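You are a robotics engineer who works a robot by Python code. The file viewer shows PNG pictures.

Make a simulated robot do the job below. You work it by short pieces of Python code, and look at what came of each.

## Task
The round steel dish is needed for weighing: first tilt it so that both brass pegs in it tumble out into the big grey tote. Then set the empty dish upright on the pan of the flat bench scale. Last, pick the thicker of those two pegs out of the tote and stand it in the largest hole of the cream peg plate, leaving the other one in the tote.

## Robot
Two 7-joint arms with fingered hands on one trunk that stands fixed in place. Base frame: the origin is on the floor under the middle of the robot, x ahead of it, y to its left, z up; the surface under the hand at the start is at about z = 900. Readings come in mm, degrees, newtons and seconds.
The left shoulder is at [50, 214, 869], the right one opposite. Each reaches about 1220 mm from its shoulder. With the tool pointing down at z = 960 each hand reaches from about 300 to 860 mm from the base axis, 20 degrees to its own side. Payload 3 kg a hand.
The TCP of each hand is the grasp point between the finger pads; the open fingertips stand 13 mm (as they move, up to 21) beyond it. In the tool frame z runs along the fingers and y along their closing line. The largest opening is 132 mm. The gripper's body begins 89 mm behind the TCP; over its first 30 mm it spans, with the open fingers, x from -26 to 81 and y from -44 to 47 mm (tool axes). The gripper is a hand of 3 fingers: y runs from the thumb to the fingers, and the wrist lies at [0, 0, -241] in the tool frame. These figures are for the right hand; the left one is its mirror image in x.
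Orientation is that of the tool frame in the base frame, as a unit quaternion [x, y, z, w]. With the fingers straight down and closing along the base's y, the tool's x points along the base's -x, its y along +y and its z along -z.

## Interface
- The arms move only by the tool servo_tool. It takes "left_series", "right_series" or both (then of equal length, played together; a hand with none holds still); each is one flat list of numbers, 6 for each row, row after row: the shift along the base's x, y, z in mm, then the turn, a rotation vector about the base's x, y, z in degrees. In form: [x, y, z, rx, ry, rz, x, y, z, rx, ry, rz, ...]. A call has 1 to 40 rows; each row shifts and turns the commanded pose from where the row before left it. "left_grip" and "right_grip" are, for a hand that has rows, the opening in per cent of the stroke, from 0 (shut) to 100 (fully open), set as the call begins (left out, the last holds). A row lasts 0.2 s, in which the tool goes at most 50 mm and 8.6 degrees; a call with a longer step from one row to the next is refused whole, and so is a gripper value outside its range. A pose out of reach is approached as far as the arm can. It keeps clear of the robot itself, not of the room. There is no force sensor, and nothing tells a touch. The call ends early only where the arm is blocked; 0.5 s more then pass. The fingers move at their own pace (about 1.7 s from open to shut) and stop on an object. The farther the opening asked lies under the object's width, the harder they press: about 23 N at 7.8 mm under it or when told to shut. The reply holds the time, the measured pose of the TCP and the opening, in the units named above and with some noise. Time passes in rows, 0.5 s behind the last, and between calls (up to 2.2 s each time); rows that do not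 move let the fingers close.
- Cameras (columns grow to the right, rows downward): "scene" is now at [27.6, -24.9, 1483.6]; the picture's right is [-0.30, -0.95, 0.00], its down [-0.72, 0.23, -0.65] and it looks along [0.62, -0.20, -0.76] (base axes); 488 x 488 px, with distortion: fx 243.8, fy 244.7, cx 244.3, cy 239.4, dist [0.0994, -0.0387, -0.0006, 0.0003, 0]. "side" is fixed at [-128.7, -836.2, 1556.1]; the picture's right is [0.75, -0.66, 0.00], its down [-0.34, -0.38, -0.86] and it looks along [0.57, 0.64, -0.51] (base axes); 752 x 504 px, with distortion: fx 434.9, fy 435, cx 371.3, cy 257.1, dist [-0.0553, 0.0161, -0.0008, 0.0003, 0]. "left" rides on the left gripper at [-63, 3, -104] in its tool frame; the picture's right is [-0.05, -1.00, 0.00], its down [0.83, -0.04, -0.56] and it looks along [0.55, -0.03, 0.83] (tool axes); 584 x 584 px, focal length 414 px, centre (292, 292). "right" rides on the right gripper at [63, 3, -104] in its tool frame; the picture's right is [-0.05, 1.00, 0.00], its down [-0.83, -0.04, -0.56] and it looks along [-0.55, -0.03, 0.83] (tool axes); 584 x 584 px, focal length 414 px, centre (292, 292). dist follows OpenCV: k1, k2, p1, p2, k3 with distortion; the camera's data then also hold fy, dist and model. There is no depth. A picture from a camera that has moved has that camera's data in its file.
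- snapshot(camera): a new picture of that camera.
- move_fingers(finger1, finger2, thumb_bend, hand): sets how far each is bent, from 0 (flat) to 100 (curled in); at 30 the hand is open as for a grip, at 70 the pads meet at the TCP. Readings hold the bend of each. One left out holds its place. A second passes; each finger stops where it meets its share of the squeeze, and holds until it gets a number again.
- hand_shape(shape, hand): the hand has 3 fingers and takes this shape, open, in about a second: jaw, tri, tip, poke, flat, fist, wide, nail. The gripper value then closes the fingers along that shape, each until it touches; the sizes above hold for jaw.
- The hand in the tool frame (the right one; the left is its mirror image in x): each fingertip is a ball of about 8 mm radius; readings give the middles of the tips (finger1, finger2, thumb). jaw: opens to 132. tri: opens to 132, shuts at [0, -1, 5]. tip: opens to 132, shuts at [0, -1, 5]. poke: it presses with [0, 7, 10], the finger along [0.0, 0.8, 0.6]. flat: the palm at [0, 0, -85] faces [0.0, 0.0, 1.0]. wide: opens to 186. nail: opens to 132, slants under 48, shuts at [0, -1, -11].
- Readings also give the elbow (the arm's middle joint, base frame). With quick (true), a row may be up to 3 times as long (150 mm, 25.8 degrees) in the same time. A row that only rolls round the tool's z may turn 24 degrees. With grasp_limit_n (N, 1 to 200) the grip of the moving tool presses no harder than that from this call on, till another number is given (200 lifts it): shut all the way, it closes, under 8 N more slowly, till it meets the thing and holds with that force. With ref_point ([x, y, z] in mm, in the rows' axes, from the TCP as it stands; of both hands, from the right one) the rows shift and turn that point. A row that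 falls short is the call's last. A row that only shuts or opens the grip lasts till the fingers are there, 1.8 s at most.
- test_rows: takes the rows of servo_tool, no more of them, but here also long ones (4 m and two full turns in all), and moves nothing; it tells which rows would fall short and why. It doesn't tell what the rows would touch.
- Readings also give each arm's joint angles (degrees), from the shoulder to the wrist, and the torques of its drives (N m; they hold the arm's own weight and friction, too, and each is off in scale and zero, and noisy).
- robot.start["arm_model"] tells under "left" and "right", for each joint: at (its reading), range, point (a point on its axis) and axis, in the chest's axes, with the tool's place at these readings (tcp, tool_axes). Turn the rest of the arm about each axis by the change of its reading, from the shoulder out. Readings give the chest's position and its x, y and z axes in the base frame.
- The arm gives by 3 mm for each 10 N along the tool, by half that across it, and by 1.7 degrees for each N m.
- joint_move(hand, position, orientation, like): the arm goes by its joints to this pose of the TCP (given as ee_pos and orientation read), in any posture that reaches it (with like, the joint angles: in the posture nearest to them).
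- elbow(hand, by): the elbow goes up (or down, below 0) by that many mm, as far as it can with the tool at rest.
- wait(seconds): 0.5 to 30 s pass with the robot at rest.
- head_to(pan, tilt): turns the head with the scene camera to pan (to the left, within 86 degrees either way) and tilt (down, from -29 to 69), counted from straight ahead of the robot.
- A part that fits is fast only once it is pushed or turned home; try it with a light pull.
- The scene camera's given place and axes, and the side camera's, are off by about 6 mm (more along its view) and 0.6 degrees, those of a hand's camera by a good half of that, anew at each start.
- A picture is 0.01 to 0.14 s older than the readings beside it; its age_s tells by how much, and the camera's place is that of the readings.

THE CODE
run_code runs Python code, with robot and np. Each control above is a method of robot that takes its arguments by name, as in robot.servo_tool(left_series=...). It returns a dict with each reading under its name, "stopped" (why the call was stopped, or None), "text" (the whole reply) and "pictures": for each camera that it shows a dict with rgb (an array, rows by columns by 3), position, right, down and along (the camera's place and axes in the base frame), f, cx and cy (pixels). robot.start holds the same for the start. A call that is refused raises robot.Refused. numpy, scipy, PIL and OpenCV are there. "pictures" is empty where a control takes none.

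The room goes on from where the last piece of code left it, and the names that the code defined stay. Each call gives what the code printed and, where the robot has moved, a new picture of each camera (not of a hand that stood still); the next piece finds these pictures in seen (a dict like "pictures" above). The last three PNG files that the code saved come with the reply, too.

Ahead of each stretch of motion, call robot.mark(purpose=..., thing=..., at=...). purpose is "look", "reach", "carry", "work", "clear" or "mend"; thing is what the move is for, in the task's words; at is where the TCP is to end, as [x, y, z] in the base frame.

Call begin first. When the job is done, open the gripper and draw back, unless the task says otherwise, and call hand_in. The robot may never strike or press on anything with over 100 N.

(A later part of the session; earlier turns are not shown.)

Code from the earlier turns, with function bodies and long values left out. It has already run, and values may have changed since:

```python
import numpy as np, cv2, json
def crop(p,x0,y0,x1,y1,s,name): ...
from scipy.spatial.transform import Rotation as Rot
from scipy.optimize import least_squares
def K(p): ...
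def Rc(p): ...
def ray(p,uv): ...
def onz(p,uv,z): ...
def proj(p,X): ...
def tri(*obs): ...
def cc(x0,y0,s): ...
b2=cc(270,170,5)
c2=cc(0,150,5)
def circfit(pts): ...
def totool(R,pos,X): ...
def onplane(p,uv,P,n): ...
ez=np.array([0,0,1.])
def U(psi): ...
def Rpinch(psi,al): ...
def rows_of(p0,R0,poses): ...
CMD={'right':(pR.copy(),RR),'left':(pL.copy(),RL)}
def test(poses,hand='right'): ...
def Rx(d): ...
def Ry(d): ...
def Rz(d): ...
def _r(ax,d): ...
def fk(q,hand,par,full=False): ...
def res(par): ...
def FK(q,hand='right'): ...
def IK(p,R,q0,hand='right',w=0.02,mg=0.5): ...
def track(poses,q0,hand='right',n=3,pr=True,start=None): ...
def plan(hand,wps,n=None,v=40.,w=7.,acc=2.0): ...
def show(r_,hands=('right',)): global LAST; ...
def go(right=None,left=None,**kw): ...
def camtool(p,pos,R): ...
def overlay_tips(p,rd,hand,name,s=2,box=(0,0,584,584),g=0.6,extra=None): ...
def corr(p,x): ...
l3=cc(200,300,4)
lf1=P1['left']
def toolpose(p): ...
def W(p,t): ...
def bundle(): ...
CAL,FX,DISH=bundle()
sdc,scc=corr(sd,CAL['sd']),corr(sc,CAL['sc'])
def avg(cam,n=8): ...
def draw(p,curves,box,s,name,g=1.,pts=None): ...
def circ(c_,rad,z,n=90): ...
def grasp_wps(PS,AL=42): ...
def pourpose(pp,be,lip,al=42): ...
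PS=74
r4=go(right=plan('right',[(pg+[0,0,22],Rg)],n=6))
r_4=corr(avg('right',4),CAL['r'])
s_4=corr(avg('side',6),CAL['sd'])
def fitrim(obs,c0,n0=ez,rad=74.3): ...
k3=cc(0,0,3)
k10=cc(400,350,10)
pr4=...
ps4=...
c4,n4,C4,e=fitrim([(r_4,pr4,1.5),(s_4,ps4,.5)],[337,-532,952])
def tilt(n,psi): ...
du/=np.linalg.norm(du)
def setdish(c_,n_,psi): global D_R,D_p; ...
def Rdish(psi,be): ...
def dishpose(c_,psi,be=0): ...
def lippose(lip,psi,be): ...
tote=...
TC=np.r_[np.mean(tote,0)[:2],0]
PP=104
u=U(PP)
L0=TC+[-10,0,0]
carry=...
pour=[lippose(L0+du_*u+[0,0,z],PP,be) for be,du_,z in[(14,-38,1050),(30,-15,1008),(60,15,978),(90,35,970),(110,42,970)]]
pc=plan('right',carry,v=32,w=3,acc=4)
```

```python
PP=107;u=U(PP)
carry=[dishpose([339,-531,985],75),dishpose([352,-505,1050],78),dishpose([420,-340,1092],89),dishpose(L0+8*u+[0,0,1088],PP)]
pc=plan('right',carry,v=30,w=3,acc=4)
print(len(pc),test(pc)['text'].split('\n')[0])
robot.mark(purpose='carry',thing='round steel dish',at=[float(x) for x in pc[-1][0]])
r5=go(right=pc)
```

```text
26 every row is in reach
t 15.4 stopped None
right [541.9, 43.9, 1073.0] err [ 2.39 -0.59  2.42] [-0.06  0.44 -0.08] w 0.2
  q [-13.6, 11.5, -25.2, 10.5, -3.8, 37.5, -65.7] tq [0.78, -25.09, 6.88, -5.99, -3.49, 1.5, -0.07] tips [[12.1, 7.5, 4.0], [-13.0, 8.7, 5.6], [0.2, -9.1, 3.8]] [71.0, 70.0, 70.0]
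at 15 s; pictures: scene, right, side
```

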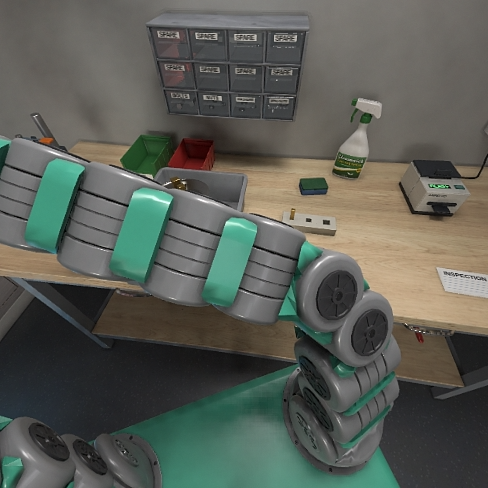

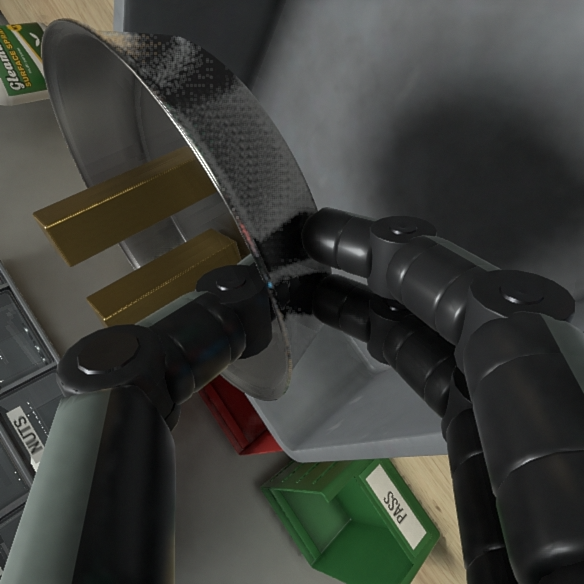

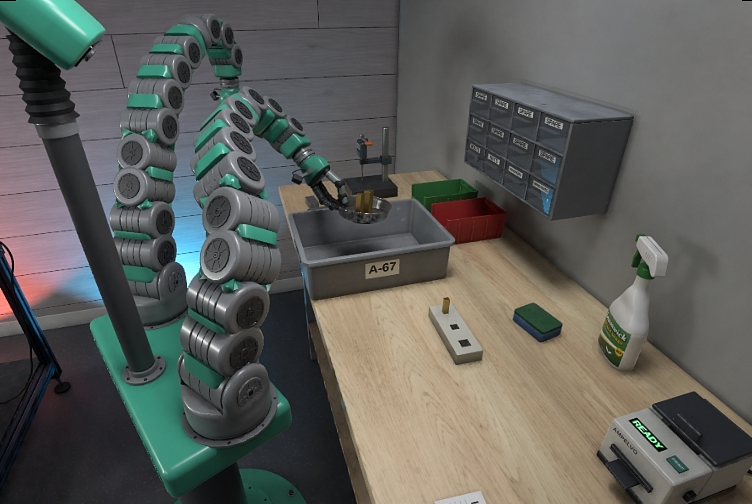

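```python
P5=dict(seen)
r_5=corr(avg('right',4),CAL['r']);s_5=corr(avg('side',6),CAL['sd'])
cp=CMD['right'][0]+CMD['right'][1].apply(D_p)
draw(r_5,[circ(cp,74.3,cp[2])],(0,0,400,450),3,'a.png',.6)
draw(s_5,[circ(cp,74.3,cp[2],40)],(300,160,410,240),10,'b.png',.7)
```

```text
at 15 s; pictures: a.png, b.png
```

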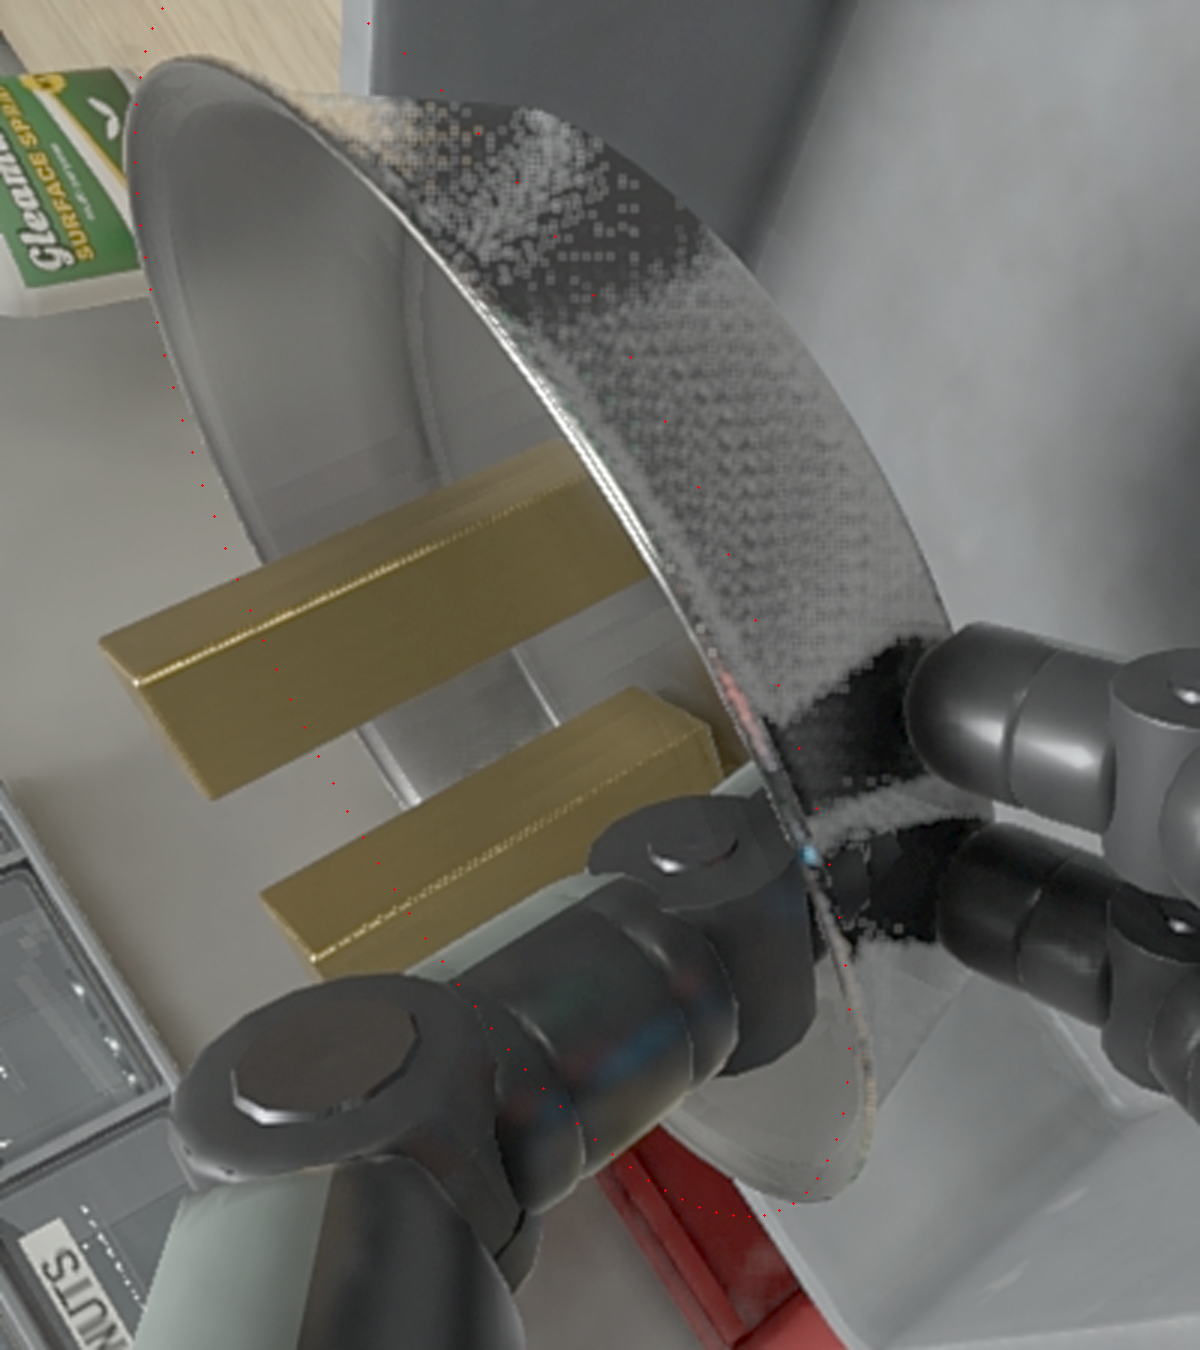

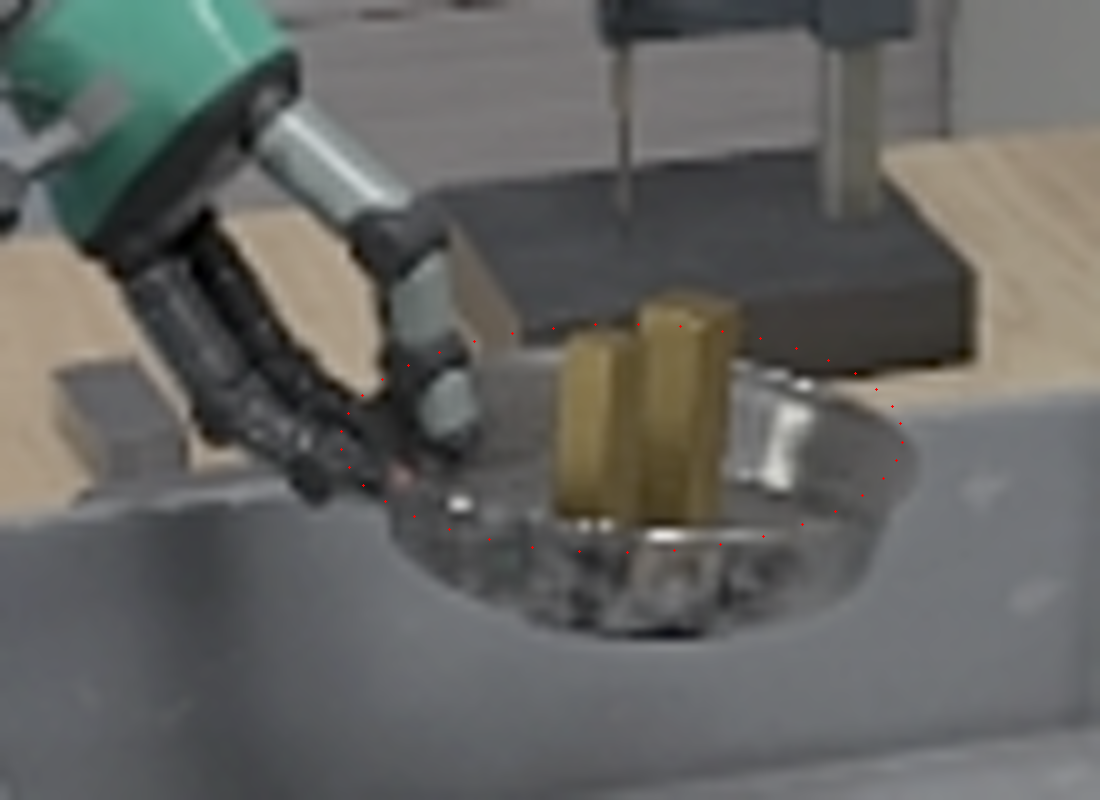

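```python
pr5=[k3(*q) for q in [(190,54),(140,85),(123,160),(145,290),(195,420),(262,560),(358,735),(402,803),(665,1128),(740,1182),(810,1202),(860,1170),(875,1090),(850,950),(805,830),(720,665),(620,490),(520,345),(400,195),(280,90)]]
k10=cc(300,160,10);ps5=[k10(*q) for q in [(540,348),(800,380),(885,415),(918,460),(890,505),(680,540),(460,510)]]
c5,n5,C5,e=fitrim([(r_5,pr5,1.5),(s_5,ps5,.7)],cp);print(c5,cp,n5,e,tilt(n5,PP))
setdish(c5,n5,PP)
psi_now=np.degrees(np.arctan2(*((CMD['right'][1]*D_R).apply([1,0,0])[[1,0]])));print(psi_now)
PP=psi_now;u=U(PP)
pour=[lippose(L0+du_*u+[0,0,z],PP,be) for be,du_,z in[(14,-45,1050),(30,-20,1008),(60,10,978),(90,30,972),(110,38,972)]]
pp_=plan('right',pour,v=25,w=5,acc=2.5)
T=test(pp_);print(len(pp_),T['text'].split('\n')[0])
if 'every row' in T['text'] and np.degrees(np.arccos(n5[2]))<14:
    robot.mark(purpose='work',thing='round steel dish',at=[float(x) for x in pp_[-1][0]])
    r6=go(right=pp_+[pp_[-1]]*2)
```

```text
[ 565.34  -20.26 1084.72] [ 559.56  -21.09 1088.  ] [0.12 0.01 0.99] 0.6615274097061244 (np.float64(1.4940503290340874), np.float64(-6.693640960472369))
110.18796008495563
25 every row is in reach
t 20.9 stopped None
right [562.1, -23.8, 1114.8] err [1.73 0.78 2.31] [ 0.06  0.16 -0.26] w 0.2
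  q [-19.6, 9.3, 23.5, 16.3, 17.2, 32.7, -98.1] tq [0.53, -21.59, -6.65, -4.56, 3.22, 0.83, -0.01] tips [[12.1, 7.5, 4.0], [-11.5, 6.3, 3.8], [-0.1, -7.3, 3.8]] [71.0, 71.0, 71.0]
at 21 s; pictures: scene, right, side
```

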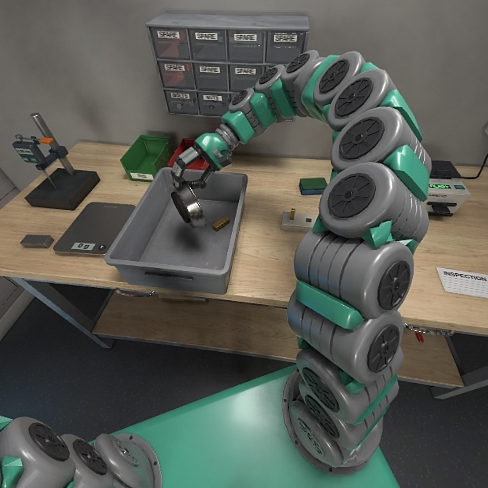

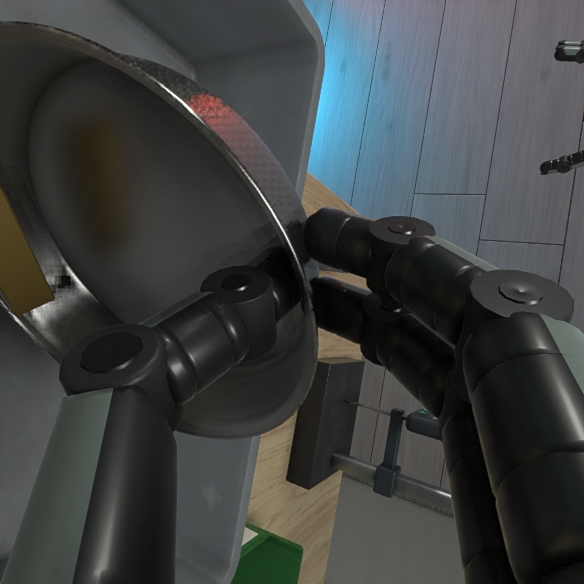

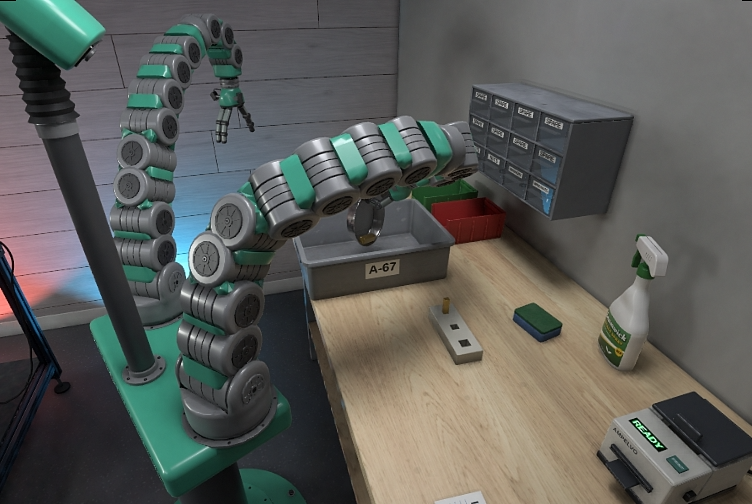

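```python
P6=dict(seen)
r_6=corr(avg('right',3),CAL['r']);s_6=corr(avg('side',6),CAL['sd']);c_6=corr(avg('scene',6),CAL['sc'])
draw(r_6,[],(0,0,400,450),3,'a.png',.6)
draw(s_6,[],(320,180,420,260),10,'b.png',.7)
draw(c_6,[],(150,160,260,260),10,'c.png',.7)
```

```text
at 21 s; pictures: a.png, b.png, c.png
```

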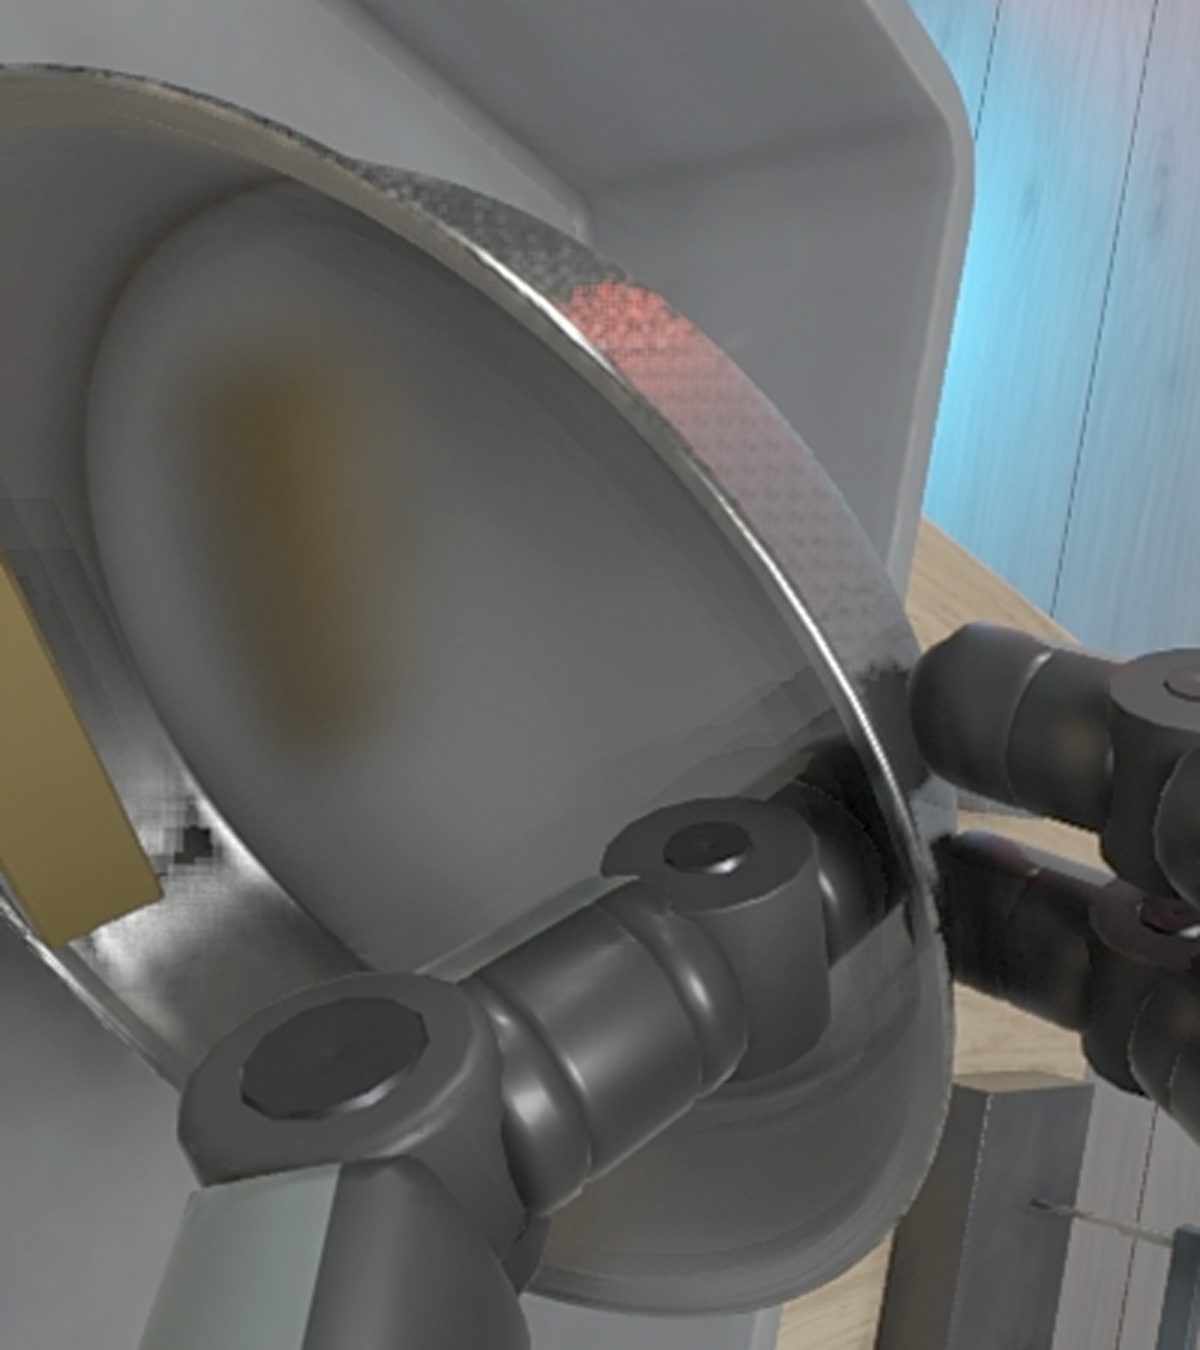

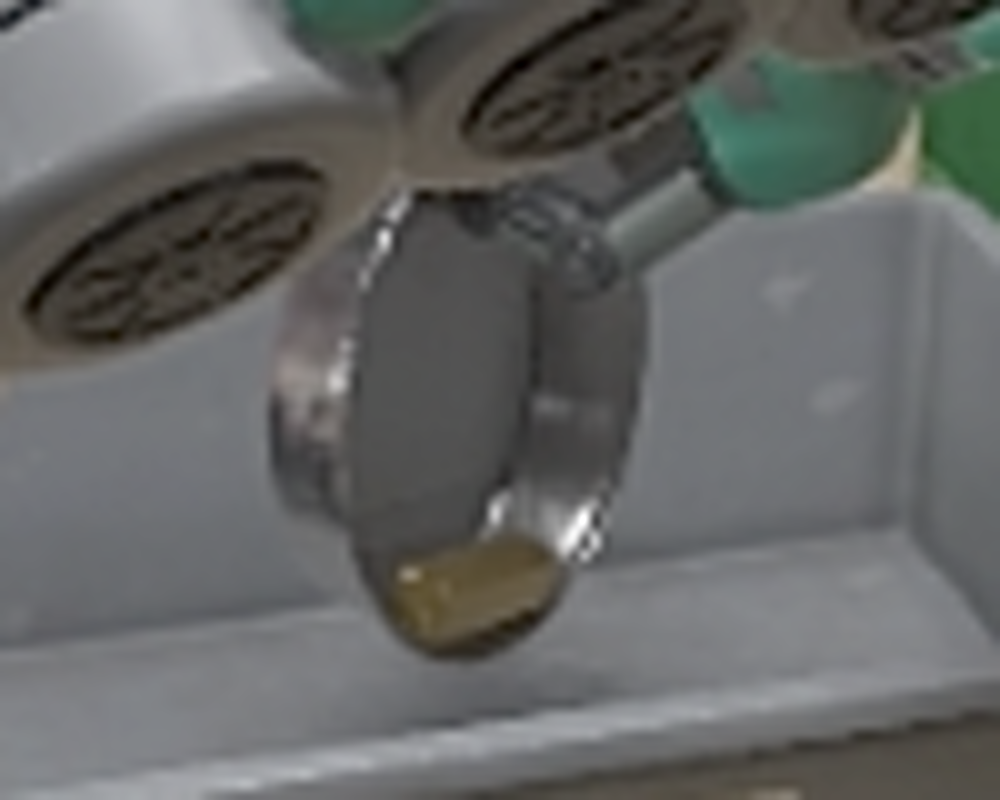

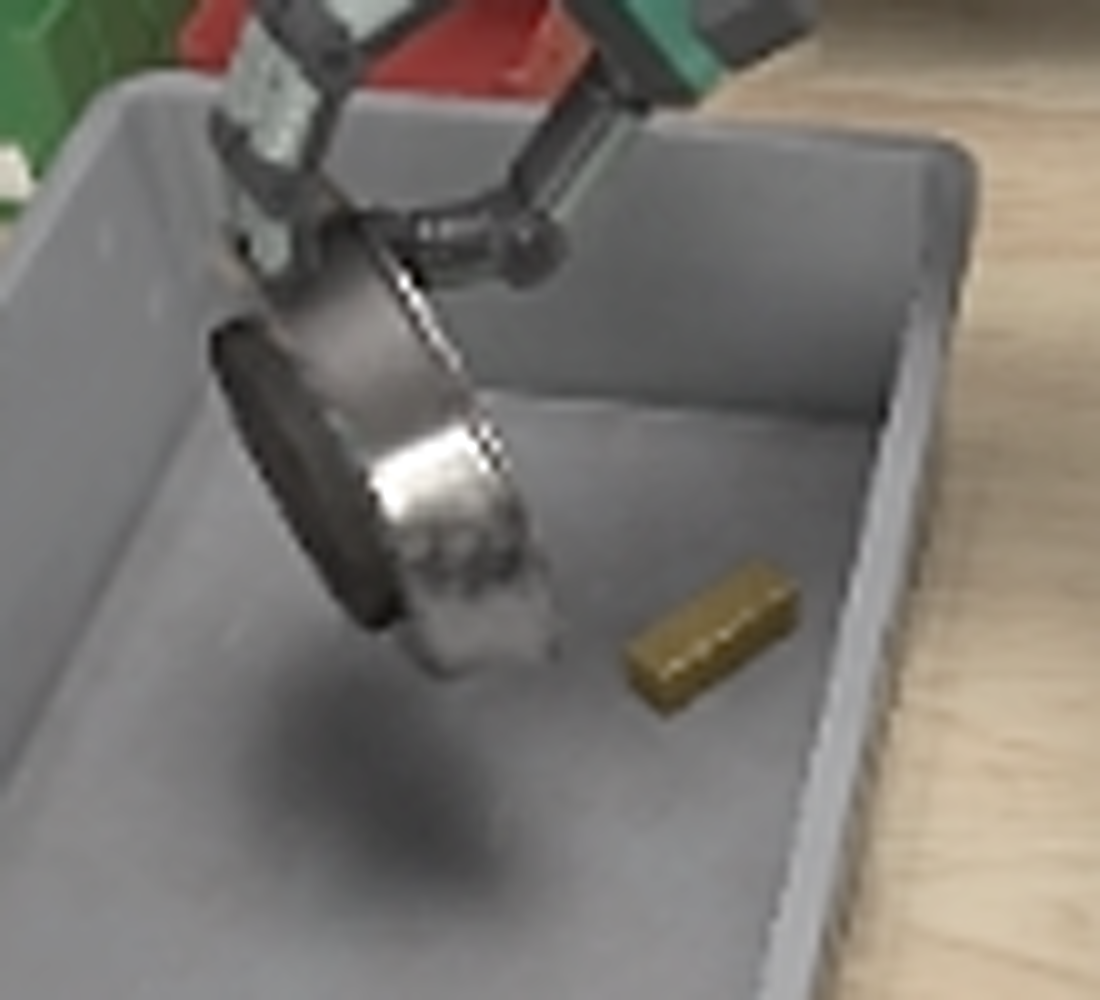

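```python
pr6=[k3(*q) for q in [(10,65),(120,72),(230,102),(340,157),(470,240),(600,352),(720,490),(820,635),(895,785),(940,930),(953,1040),(940,1140),(890,1235),(800,1298),(700,1314),(540,1298),(180,1100),(80,1000),(5,920)]]
k10=cc(320,180,10);ps6=[k10(*q) for q in [(398,205),(362,290),(342,390),(345,500),(375,610),(450,660),(530,625),(590,545),(635,420),(648,310)]]
cp=CMD['right'][0]+CMD['right'][1].apply(D_p);npred=(CMD['right'][1]*D_R).apply(ez)
n0=Rdish(PP,85).apply(ez)
c6,n6,C6,e=fitrim([(r_6,pr6,1.5),(s_6,ps6,.7)],cp-20*u,n0);print(c6,cp,n6,npred,e,'tilt',np.degrees(np.arccos(n6[2])),'dir',np.degrees(np.arctan2(-n6[1],-n6[0])))
print('lip',C6[np.argmin(C6[:,2])])
p0,R0=CMD['right']
print('tips in dish frame (radius,depth)',[(round(np.linalg.norm((w-c6)-n6*((w-c6)@n6)),1),round((w-c6)@n6,1)) for w in [W(r_6,t) for t in r6['right_fingertips']]])
k10=cc(150,160,10)
Q=np.array([onz(c_6,k10(*q),923) for q in [(623,652),(762,562),(798,590),(662,680)]]);print(Q,Q.mean(0),np.linalg.norm(Q-np.roll(Q,1,0),axis=1))
ta=U(-24.7);tb=U(65.3);print('in tote',(Q.mean(0)-TC)@ta,(Q.mean(0)-TC)@tb)
```

```text
[ 565.59  -46.62 1049.92] [ 557.56  -16.92 1041.82] [ 0.27 -0.96  0.1 ] [ 0.32 -0.88 -0.34] 0.47883123875898875 tilt 84.51853541580891 dir 105.46127928681949
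lip [567.4  -53.48 975.96]
tips in dish frame (radius,depth) [(np.float64(70.0), np.float64(-22.6)), (np.float64(66.0), np.float64(-21.0)), (np.float64(54.1), np.float64(-16.0))]
[[ 587.59  -90.61  923.  ]
 [ 614.91 -144.2   923.  ]
 [ 598.36 -152.2   923.  ]
 [ 571.59  -99.79  923.  ]] [ 593.11 -121.7   923.  ] [18.44 60.15 18.39 58.85]
in tote 58.11771122893128 -75.59219043309486
at 21 s; pictures: none, as the robot has not moved
```

```python
setdish(c6,n6,PP)
Rd_now=CMD['right'][1]*D_R;lip_now=c6-Rd_now.apply([74.3,0,0]);print(lip_now,Rd_now.as_matrix())
def tiltpose(lip,dbe,dpsi=0):
    ax=np.cross(U(105.5),ez);Rd=Rot.from_euler('z',dpsi,degrees=True)*Rot.from_rotvec(ax*dbe,degrees=True)*Rd_now
    c_=np.array(lip)+Rd.apply([74.3,0,0]);R=Rd*D_R.inv();return c_-R.apply(D_p),R
w2=[tiltpose([552,5,975],4,-3),tiltpose([545,38,972],14,-7),tiltpose([545,45,972],28,-10)]
pp2=plan('right',w2,v=25,w=4.5,acc=1.5);T=test(pp2);print(len(pp2),T['text'].split('\n')[0])
o=track(w2,r6['right_joint angles']);print(FK(o[-1][0])[2])
```

```text
[566.55 -53.71 975.97] [[-0.01 -0.96  0.27]
 [ 0.1  -0.27 -0.96]
 [ 1.    0.01  0.1 ]]
10 every row is in reach
[ 549.   25. 1113.] [-21.9   8.1  25.2  18.9  18.1  28.9 -96.8] 0.0
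[ 547.   34. 1112.] [ -20.5    7.9   29.5   21.    20.4   26.6 -101. ] 0.0
[ 550.    8. 1106.] [ -17.2    9.1   35.2   22.    23.2   27.2 -109.4] 0.0
[[  50.   -213.75  952.9 ]
 [  61.47 -210.21 1027.7 ]
 [  84.12 -203.21 1099.65]
 [ 117.39 -192.94 1166.94]
 [ 157.45 -226.29 1221.91]
 [ 189.65 -291.05 1244.44]
 [ 243.61 -343.65 1252.28]
 [ 311.45 -376.41 1244.28]
 [ 383.27 -384.54 1221.61]
 [ 448.67 -366.85 1187.54]
 [ 505.08 -351.6  1158.15]
 [ 554.84 -302.24 1129.33]
 [ 577.96 -232.15 1112.13]
 [ 571.12 -172.56 1110.73]
 [ 550.45    7.51 1106.5 ]]
at 21 s; pictures: scene, side
```

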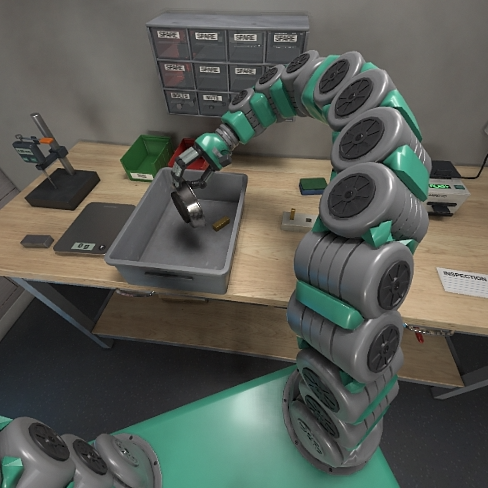

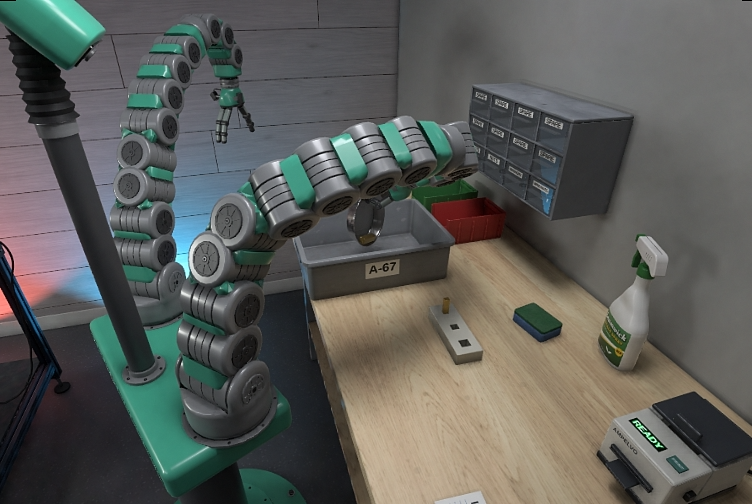

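```python
robot.mark(purpose='work',thing='round steel dish',at=[float(x) for x in pp2[-1][0]])
r7=go(right=pp2+[pp2[-1]])
```

```text
t 23.5 stopped None
right [552.2, 8.6, 1108.8] err [1.75 1.09 2.3 ] [ 0.07 -0.03  0.2 ] w 0.1
  q [-13.5, 9.9, 31.5, 22.7, 29.3, 27.5, -112.8] tq [-0.05, -18.35, -5.02, 0.61, 2.75, 1.78, 0.02] tips [[12.0, 7.2, 5.0], [-11.3, 5.4, 4.0], [-1.2, -6.1, 2.9]] [70.0, 71.0, 72.0]
at 24 s; pictures: scene, right, side
```

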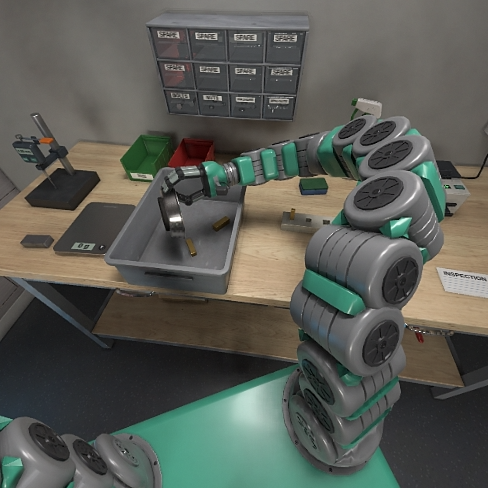

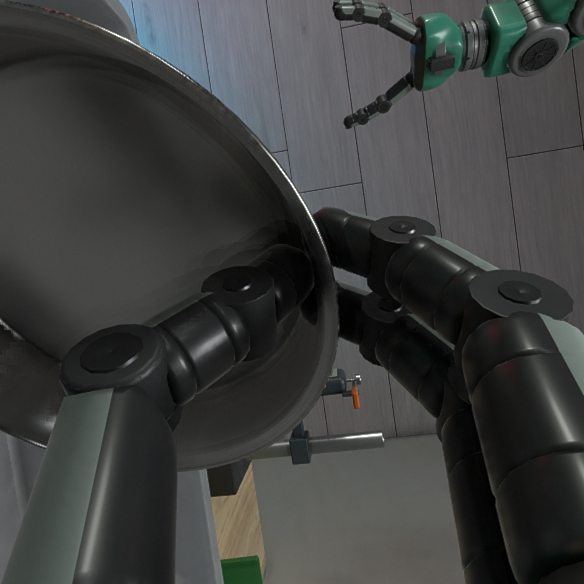

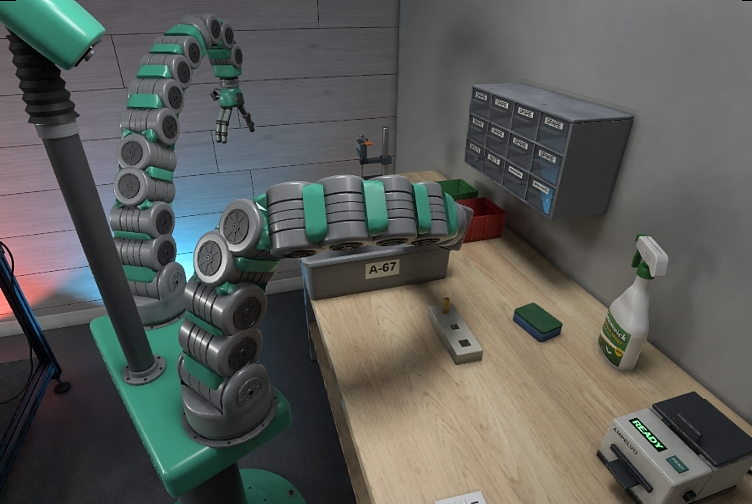

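```python
P7=dict(seen)
r_7=corr(avg('right',3),CAL['r']);c_7=corr(avg('scene',6),CAL['sc'])
draw(r_7,[],(0,0,400,500),3,'a.png',.6)
draw(c_7,[],(145,165,255,275),10,'b.png',.7)
lc1=corr(lf1,CAL['l'])
# scale outline from straight edges in the left-hand picture
ZS=917.7
E=[[(160,362),(470,156)],[(570,175),(890,470)],[(880,535),(570,688)],[(500,680),(145,430)]]
Ls=[np.array([onz(lc1,l3(*q),ZS)[:2] for q in e_]) for e_ in E]
def isect(A,B):
    t=np.linalg.solve(np.c_[A[1]-A[0],B[0]-B[1]],B[0]-A[0]);return A[0]+t[0]*(A[1]-A[0])
SCQ=np.array([isect(Ls[i-1],Ls[i]) for i in range(4)]);print(SCQ,SCQ.mean(0),np.linalg.norm(SCQ-np.roll(SCQ,1,0),axis=1))
sa=SCQ[2]+SCQ[3]-SCQ[0]-SCQ[1];sa/=np.linalg.norm(sa);print(np.degrees(np.arctan2(sa[1],sa[0])),[(k,round((FX[k][:2]-SCQ.mean(0))@sa,1)) for k in('T','d1','d2')])
draw(scc,[np.c_[SCQ,[ZS]*4]],(0,150,260,310),5,'c.png')
```

```text
[[563.84 220.5 ]
 [630.09 373.37]
 [831.31 286.99]
 [764.27 133.49]] [697.38 253.59] [218.51 166.61 218.98 167.51]
-23.348930062646897 [('T', np.float64(-85.1)), ('d1', np.float64(-96.5)), ('d2', np.float64(-73.5))]
at 24 s; pictures: a.png, b.png, c.png
```

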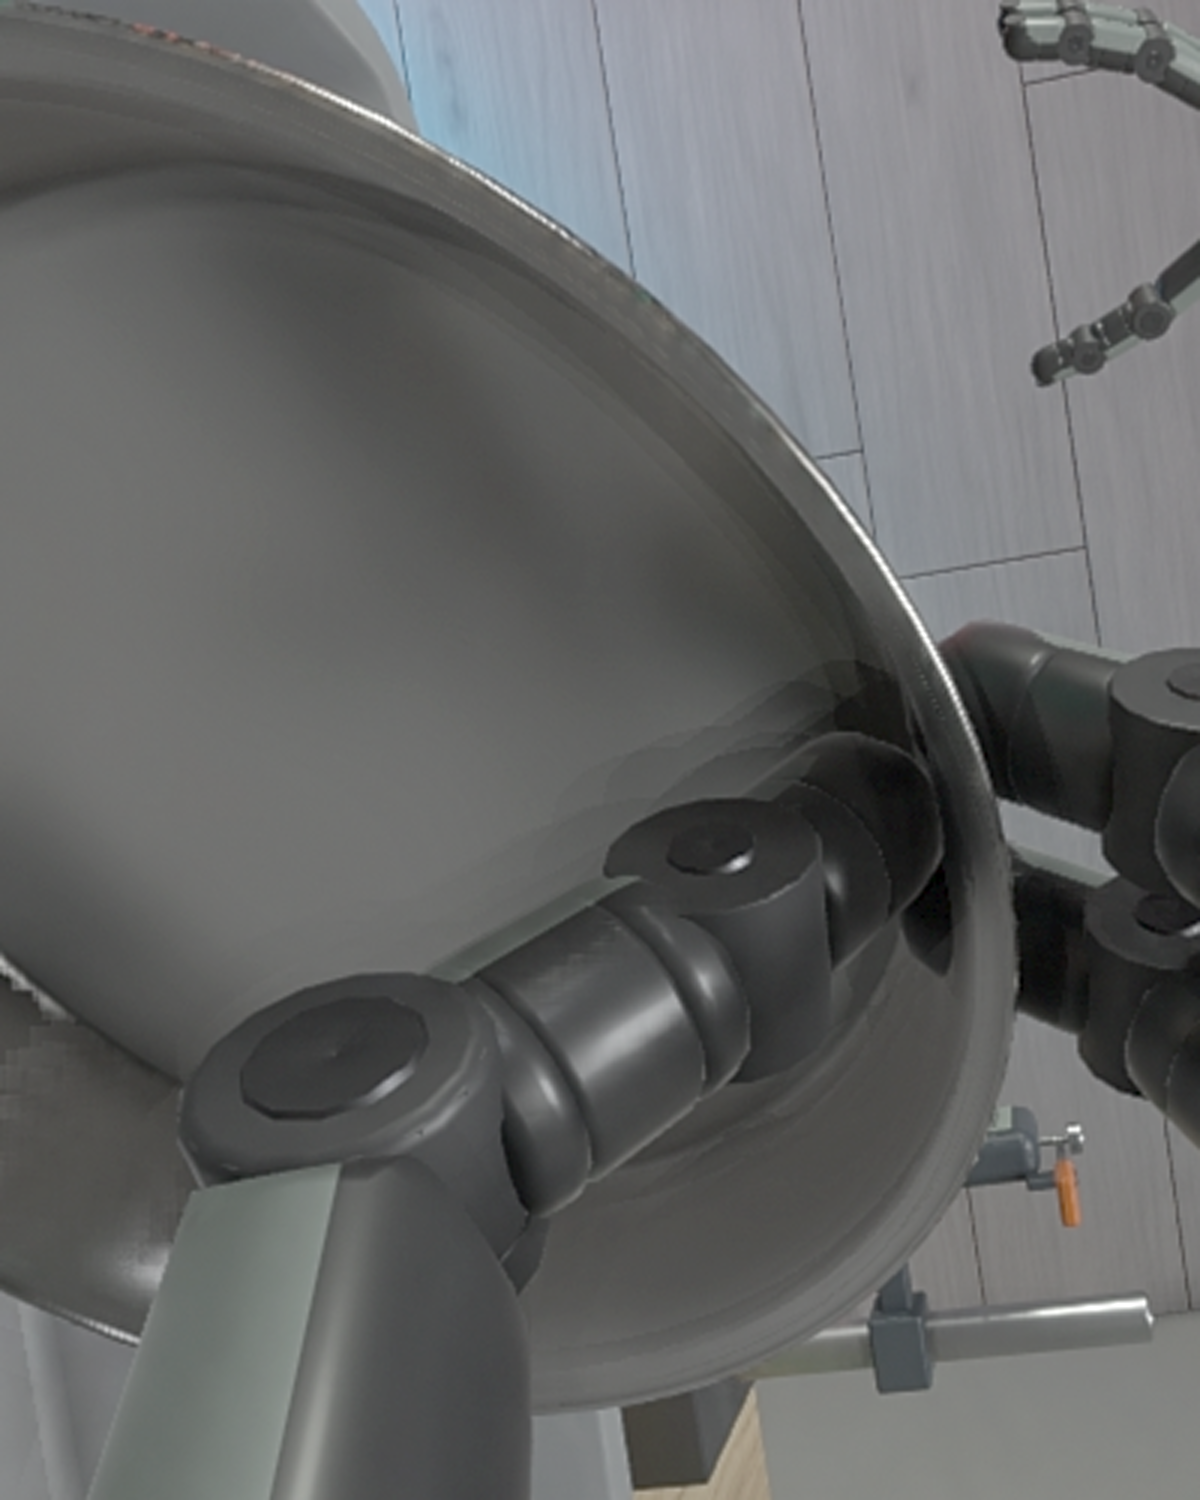

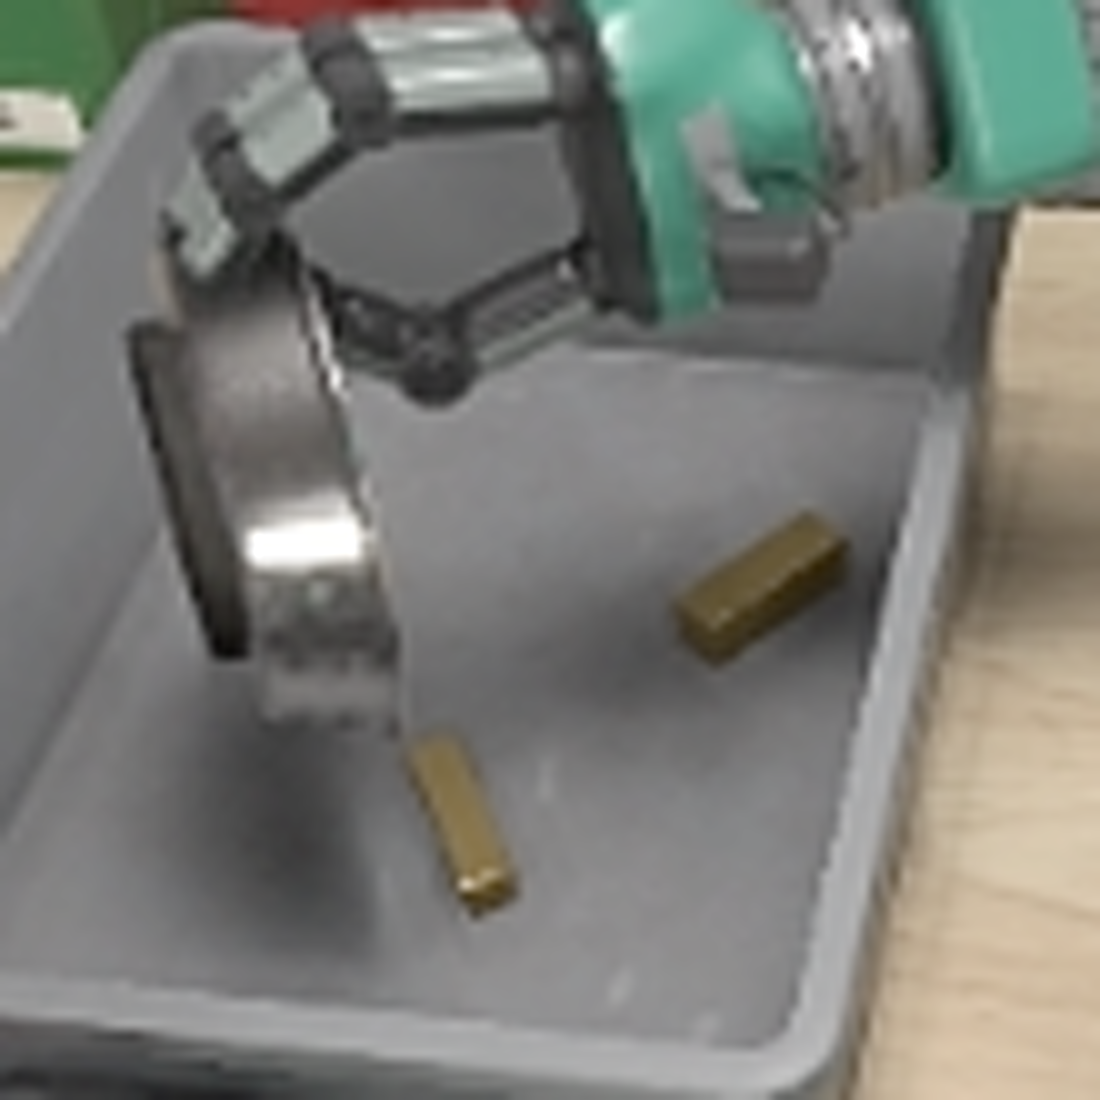

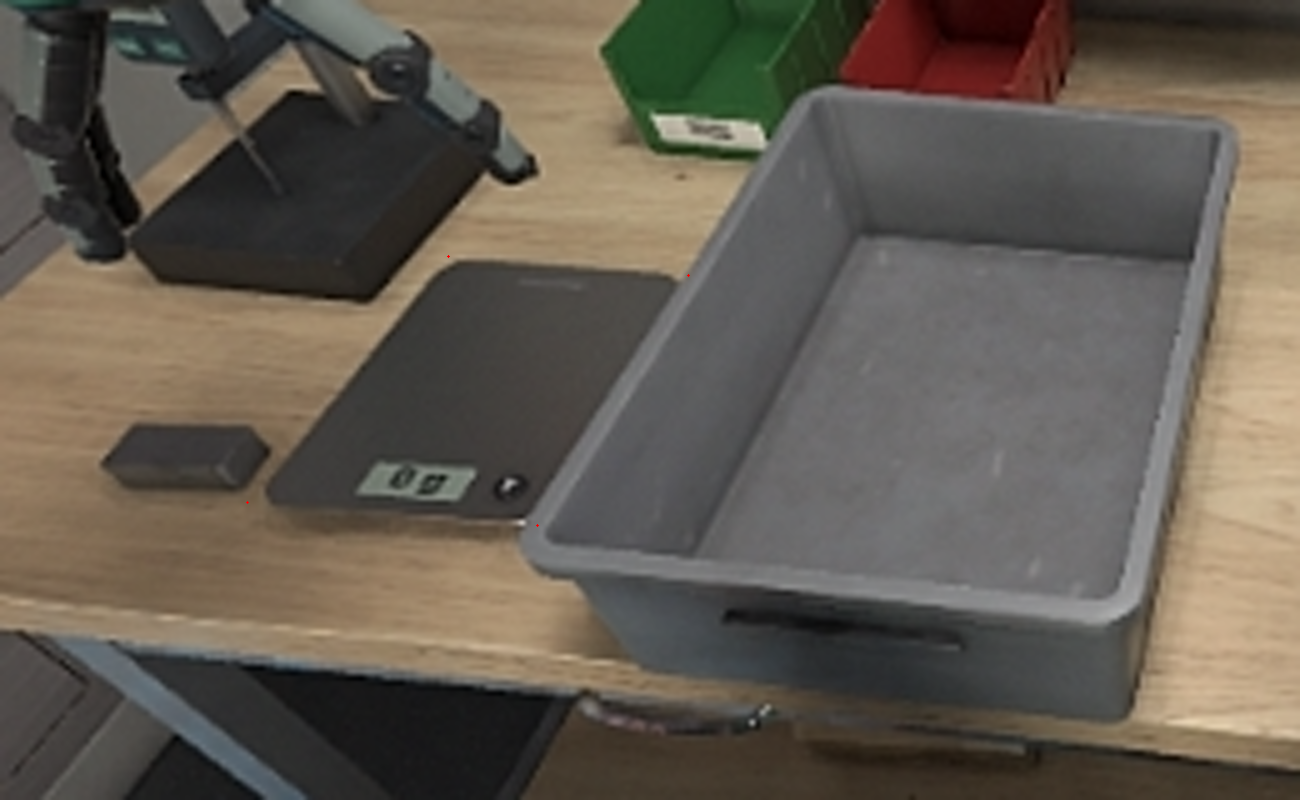

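```python
pr7=[k3(*q) for q in [(40,2),(140,24),(250,60),(400,128),(560,228),(700,345),(830,487),(920,620),(980,760),(1012,900),(1012,1030),(975,1165),(890,1280),(780,1362),(660,1402),(540,1415),(130,1343),(10,1297)]]
cp=CMD['right'][0]+CMD['right'][1].apply(D_p);npred=(CMD['right'][1]*D_R).apply(ez)
c7,n7,C7,e=fitrim([(r_7,pr7,1.5)],cp,npred);print(c7,cp,n7,npred,e,'tilt',np.degrees(np.arccos(n7[2])))
def seat(c_,n_,p,rd):print('tips in dish frame (radius,depth)',[(round(float(np.linalg.norm((w-c_)-n_*((w-c_)@n_))),1),round(float((w-c_)@n_),1)) for w in [W(p,t) for t in rd['right_fingertips']]],'n in tool',CMD['right'][1].inv().apply(n_))
seat(c7,n7,r_7,r7)
SCc=np.r_[SCQ.mean(0)+11*sa,ZS];print(SCc)
PSS=157
w3=[([548,55,1128],Rpinch(101,-45)),([560,120,1128],Rpinch(120,5)),([610,235,1085],Rpinch(148,30)),(SCc+72*U(PSS)+[0,0,85],Rpinch(PSS,33))]
pp3=plan('right',w3,v=36,w=6.5,acc=2.5);T=test(pp3);print(len(pp3),T['text'].split('\n')[0])
o=track(w3+[(SCc+70*U(PSS)+[0,0,22],Rpinch(PSS,20)),(SCc+70*U(PSS)+[0,0,22],Rpinch(PSS,45))],r7['right_joint angles'])
# clearance of the dish to the tote's left rim for several seats in the pinch
def toteclear(X):
    d=X-TC;al_=d@ta;ac=d@tb
    dd=np.maximum(np.abs(ac)-143,np.abs(al_)-195)   # distance to wall centre line (plan)
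    return np.min(np.hypot(np.maximum(np.abs(dd)-8,0),np.maximum(X[:,2]-1016,0)))
for rel in (10,30,48):
    m=[]
    for p,R in pp3:
        Rd=R*Rpinch(0,rel).inv();pts=np.r_[circ([-69,0],74.3,18),circ([-69,0],62,-11),circ([-69,0],50,-23),circ([-69,0],25,-23)]
        m.append(round(toteclear(p+Rd.apply(pts))))
    print(rel,m)
```

```text
[ 546.67   -3.14 1041.63] [ 548.7    16.77 1040.63] [ 0.09 -0.99 -0.1 ] [ 0.09 -0.92 -0.38] 0.37029239046666573 tilt 95.69034212026119
tips in dish frame (radius,depth) [(69.6, -22.8), (66.0, -21.7), (54.6, -19.2)] n in tool [ 0.   -0.12 -0.99]
[707.48 249.23 917.7 ]
27 every row is in reach
[ 548   55 1128] [-22.5   6.9  15.   18.6  17.2  27.5 -92.4] 0.0
[ 560  120 1128] [-34.2  11.8  -1.1   9.4  -3.3  35.8 -85.5] 0.0
[ 610  235 1085] [-39.2  16.2  -8.4   6.9 -19.1  33.  -99.4] 0.0
[ 641.  277. 1003.] [ -37.4   18.   -10.6    8.3  -20.1   28.2 -100.7] 0.0
[643. 277. 940.] [ -36.5   19.6   -7.6    7.5  -11.3   28.1 -106.5] 0.0
[643. 277. 940.] [-34.5  18.2 -16.8  11.5 -27.5  24.4 -85.7] 0.0
10 [62, 63, 64, 66, 67, 68, 69, 70, 70, 70, 70, 70, 71, 73, 75, 78, 83, 87, 84, 79, 76, 77, 83, 82, 86, 87, 88]
30 [39, 40, 41, 43, 44, 45, 46, 47, 47, 47, 47, 47, 47, 47, 48, 50, 53, 52, 51, 52, 52, 55, 66, 70, 76, 81, 84]
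48 [20, 20, 20, 22, 23, 24, 26, 26, 26, 26, 26, 26, 25, 25, 25, 25, 26, 23, 20, 20, 23, 35, 48, 61, 70, 80, 84]
at 24 s; pictures: scene, side
```

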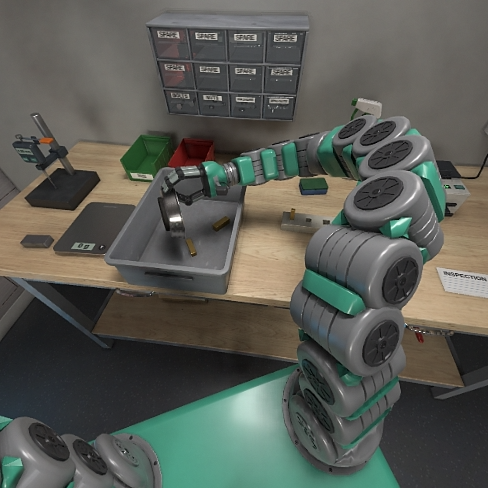

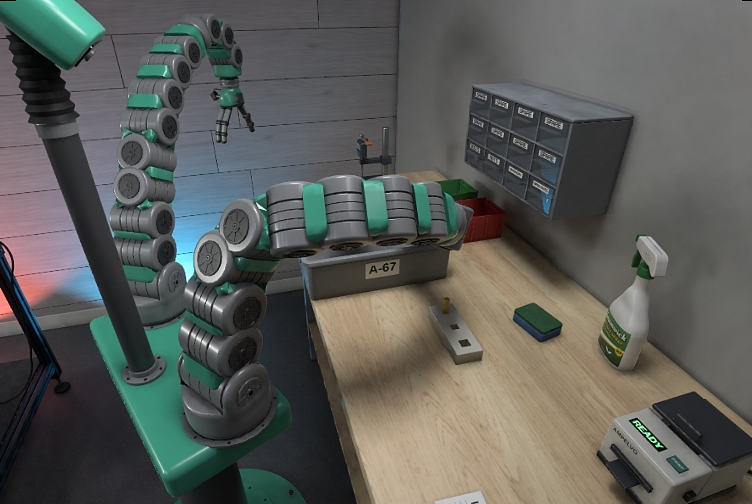

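```python
w3=[([548,55,1130],Rpinch(101,-42)),([558,115,1132],Rpinch(120,10)),([608,232,1088],Rpinch(148,38)),(SCc+70*U(PSS)+[0,0,70],Rpinch(PSS,42))]
pp3=plan('right',w3,v=36,w=6.5,acc=2.5);T=test(pp3);print(len(pp3),T['text'].split('\n')[0])
if 'every row' in T['text']:
    robot.mark(purpose='carry',thing='round steel dish',at=[float(x) for x in SCc+69*U(PSS)+[0,0,23]])
    r8=go(right=pp3)
    l_8=corr(avg('left',4),CAL['l']);draw(l_8,[],(200,300,460,500),4,'a.png',.7)
    r_8=corr(avg('right',3),CAL['r']);draw(r_8,[],(0,0,400,450),3,'b.png',.6)
```

```text
28 every row is in reach
t 29.6 stopped None
right [645.1, 277.5, 989.0] err [2.06 0.92 1.3 ] [0.42 0.42 0.06] w 0.1
  q [-23.4, 18.1, -21.9, 7.3, -17.6, 28.2, -93.7] tq [0.06, -24.78, 5.49, -7.19, -2.32, -0.26, -0.06] tips [[12.4, 5.6, 4.0], [-11.3, 5.4, 4.0], [-0.1, -9.2, 3.8]] [71.0, 71.0, 70.0]
at 30 s; pictures: scene, right, side, a.png, b.png
```

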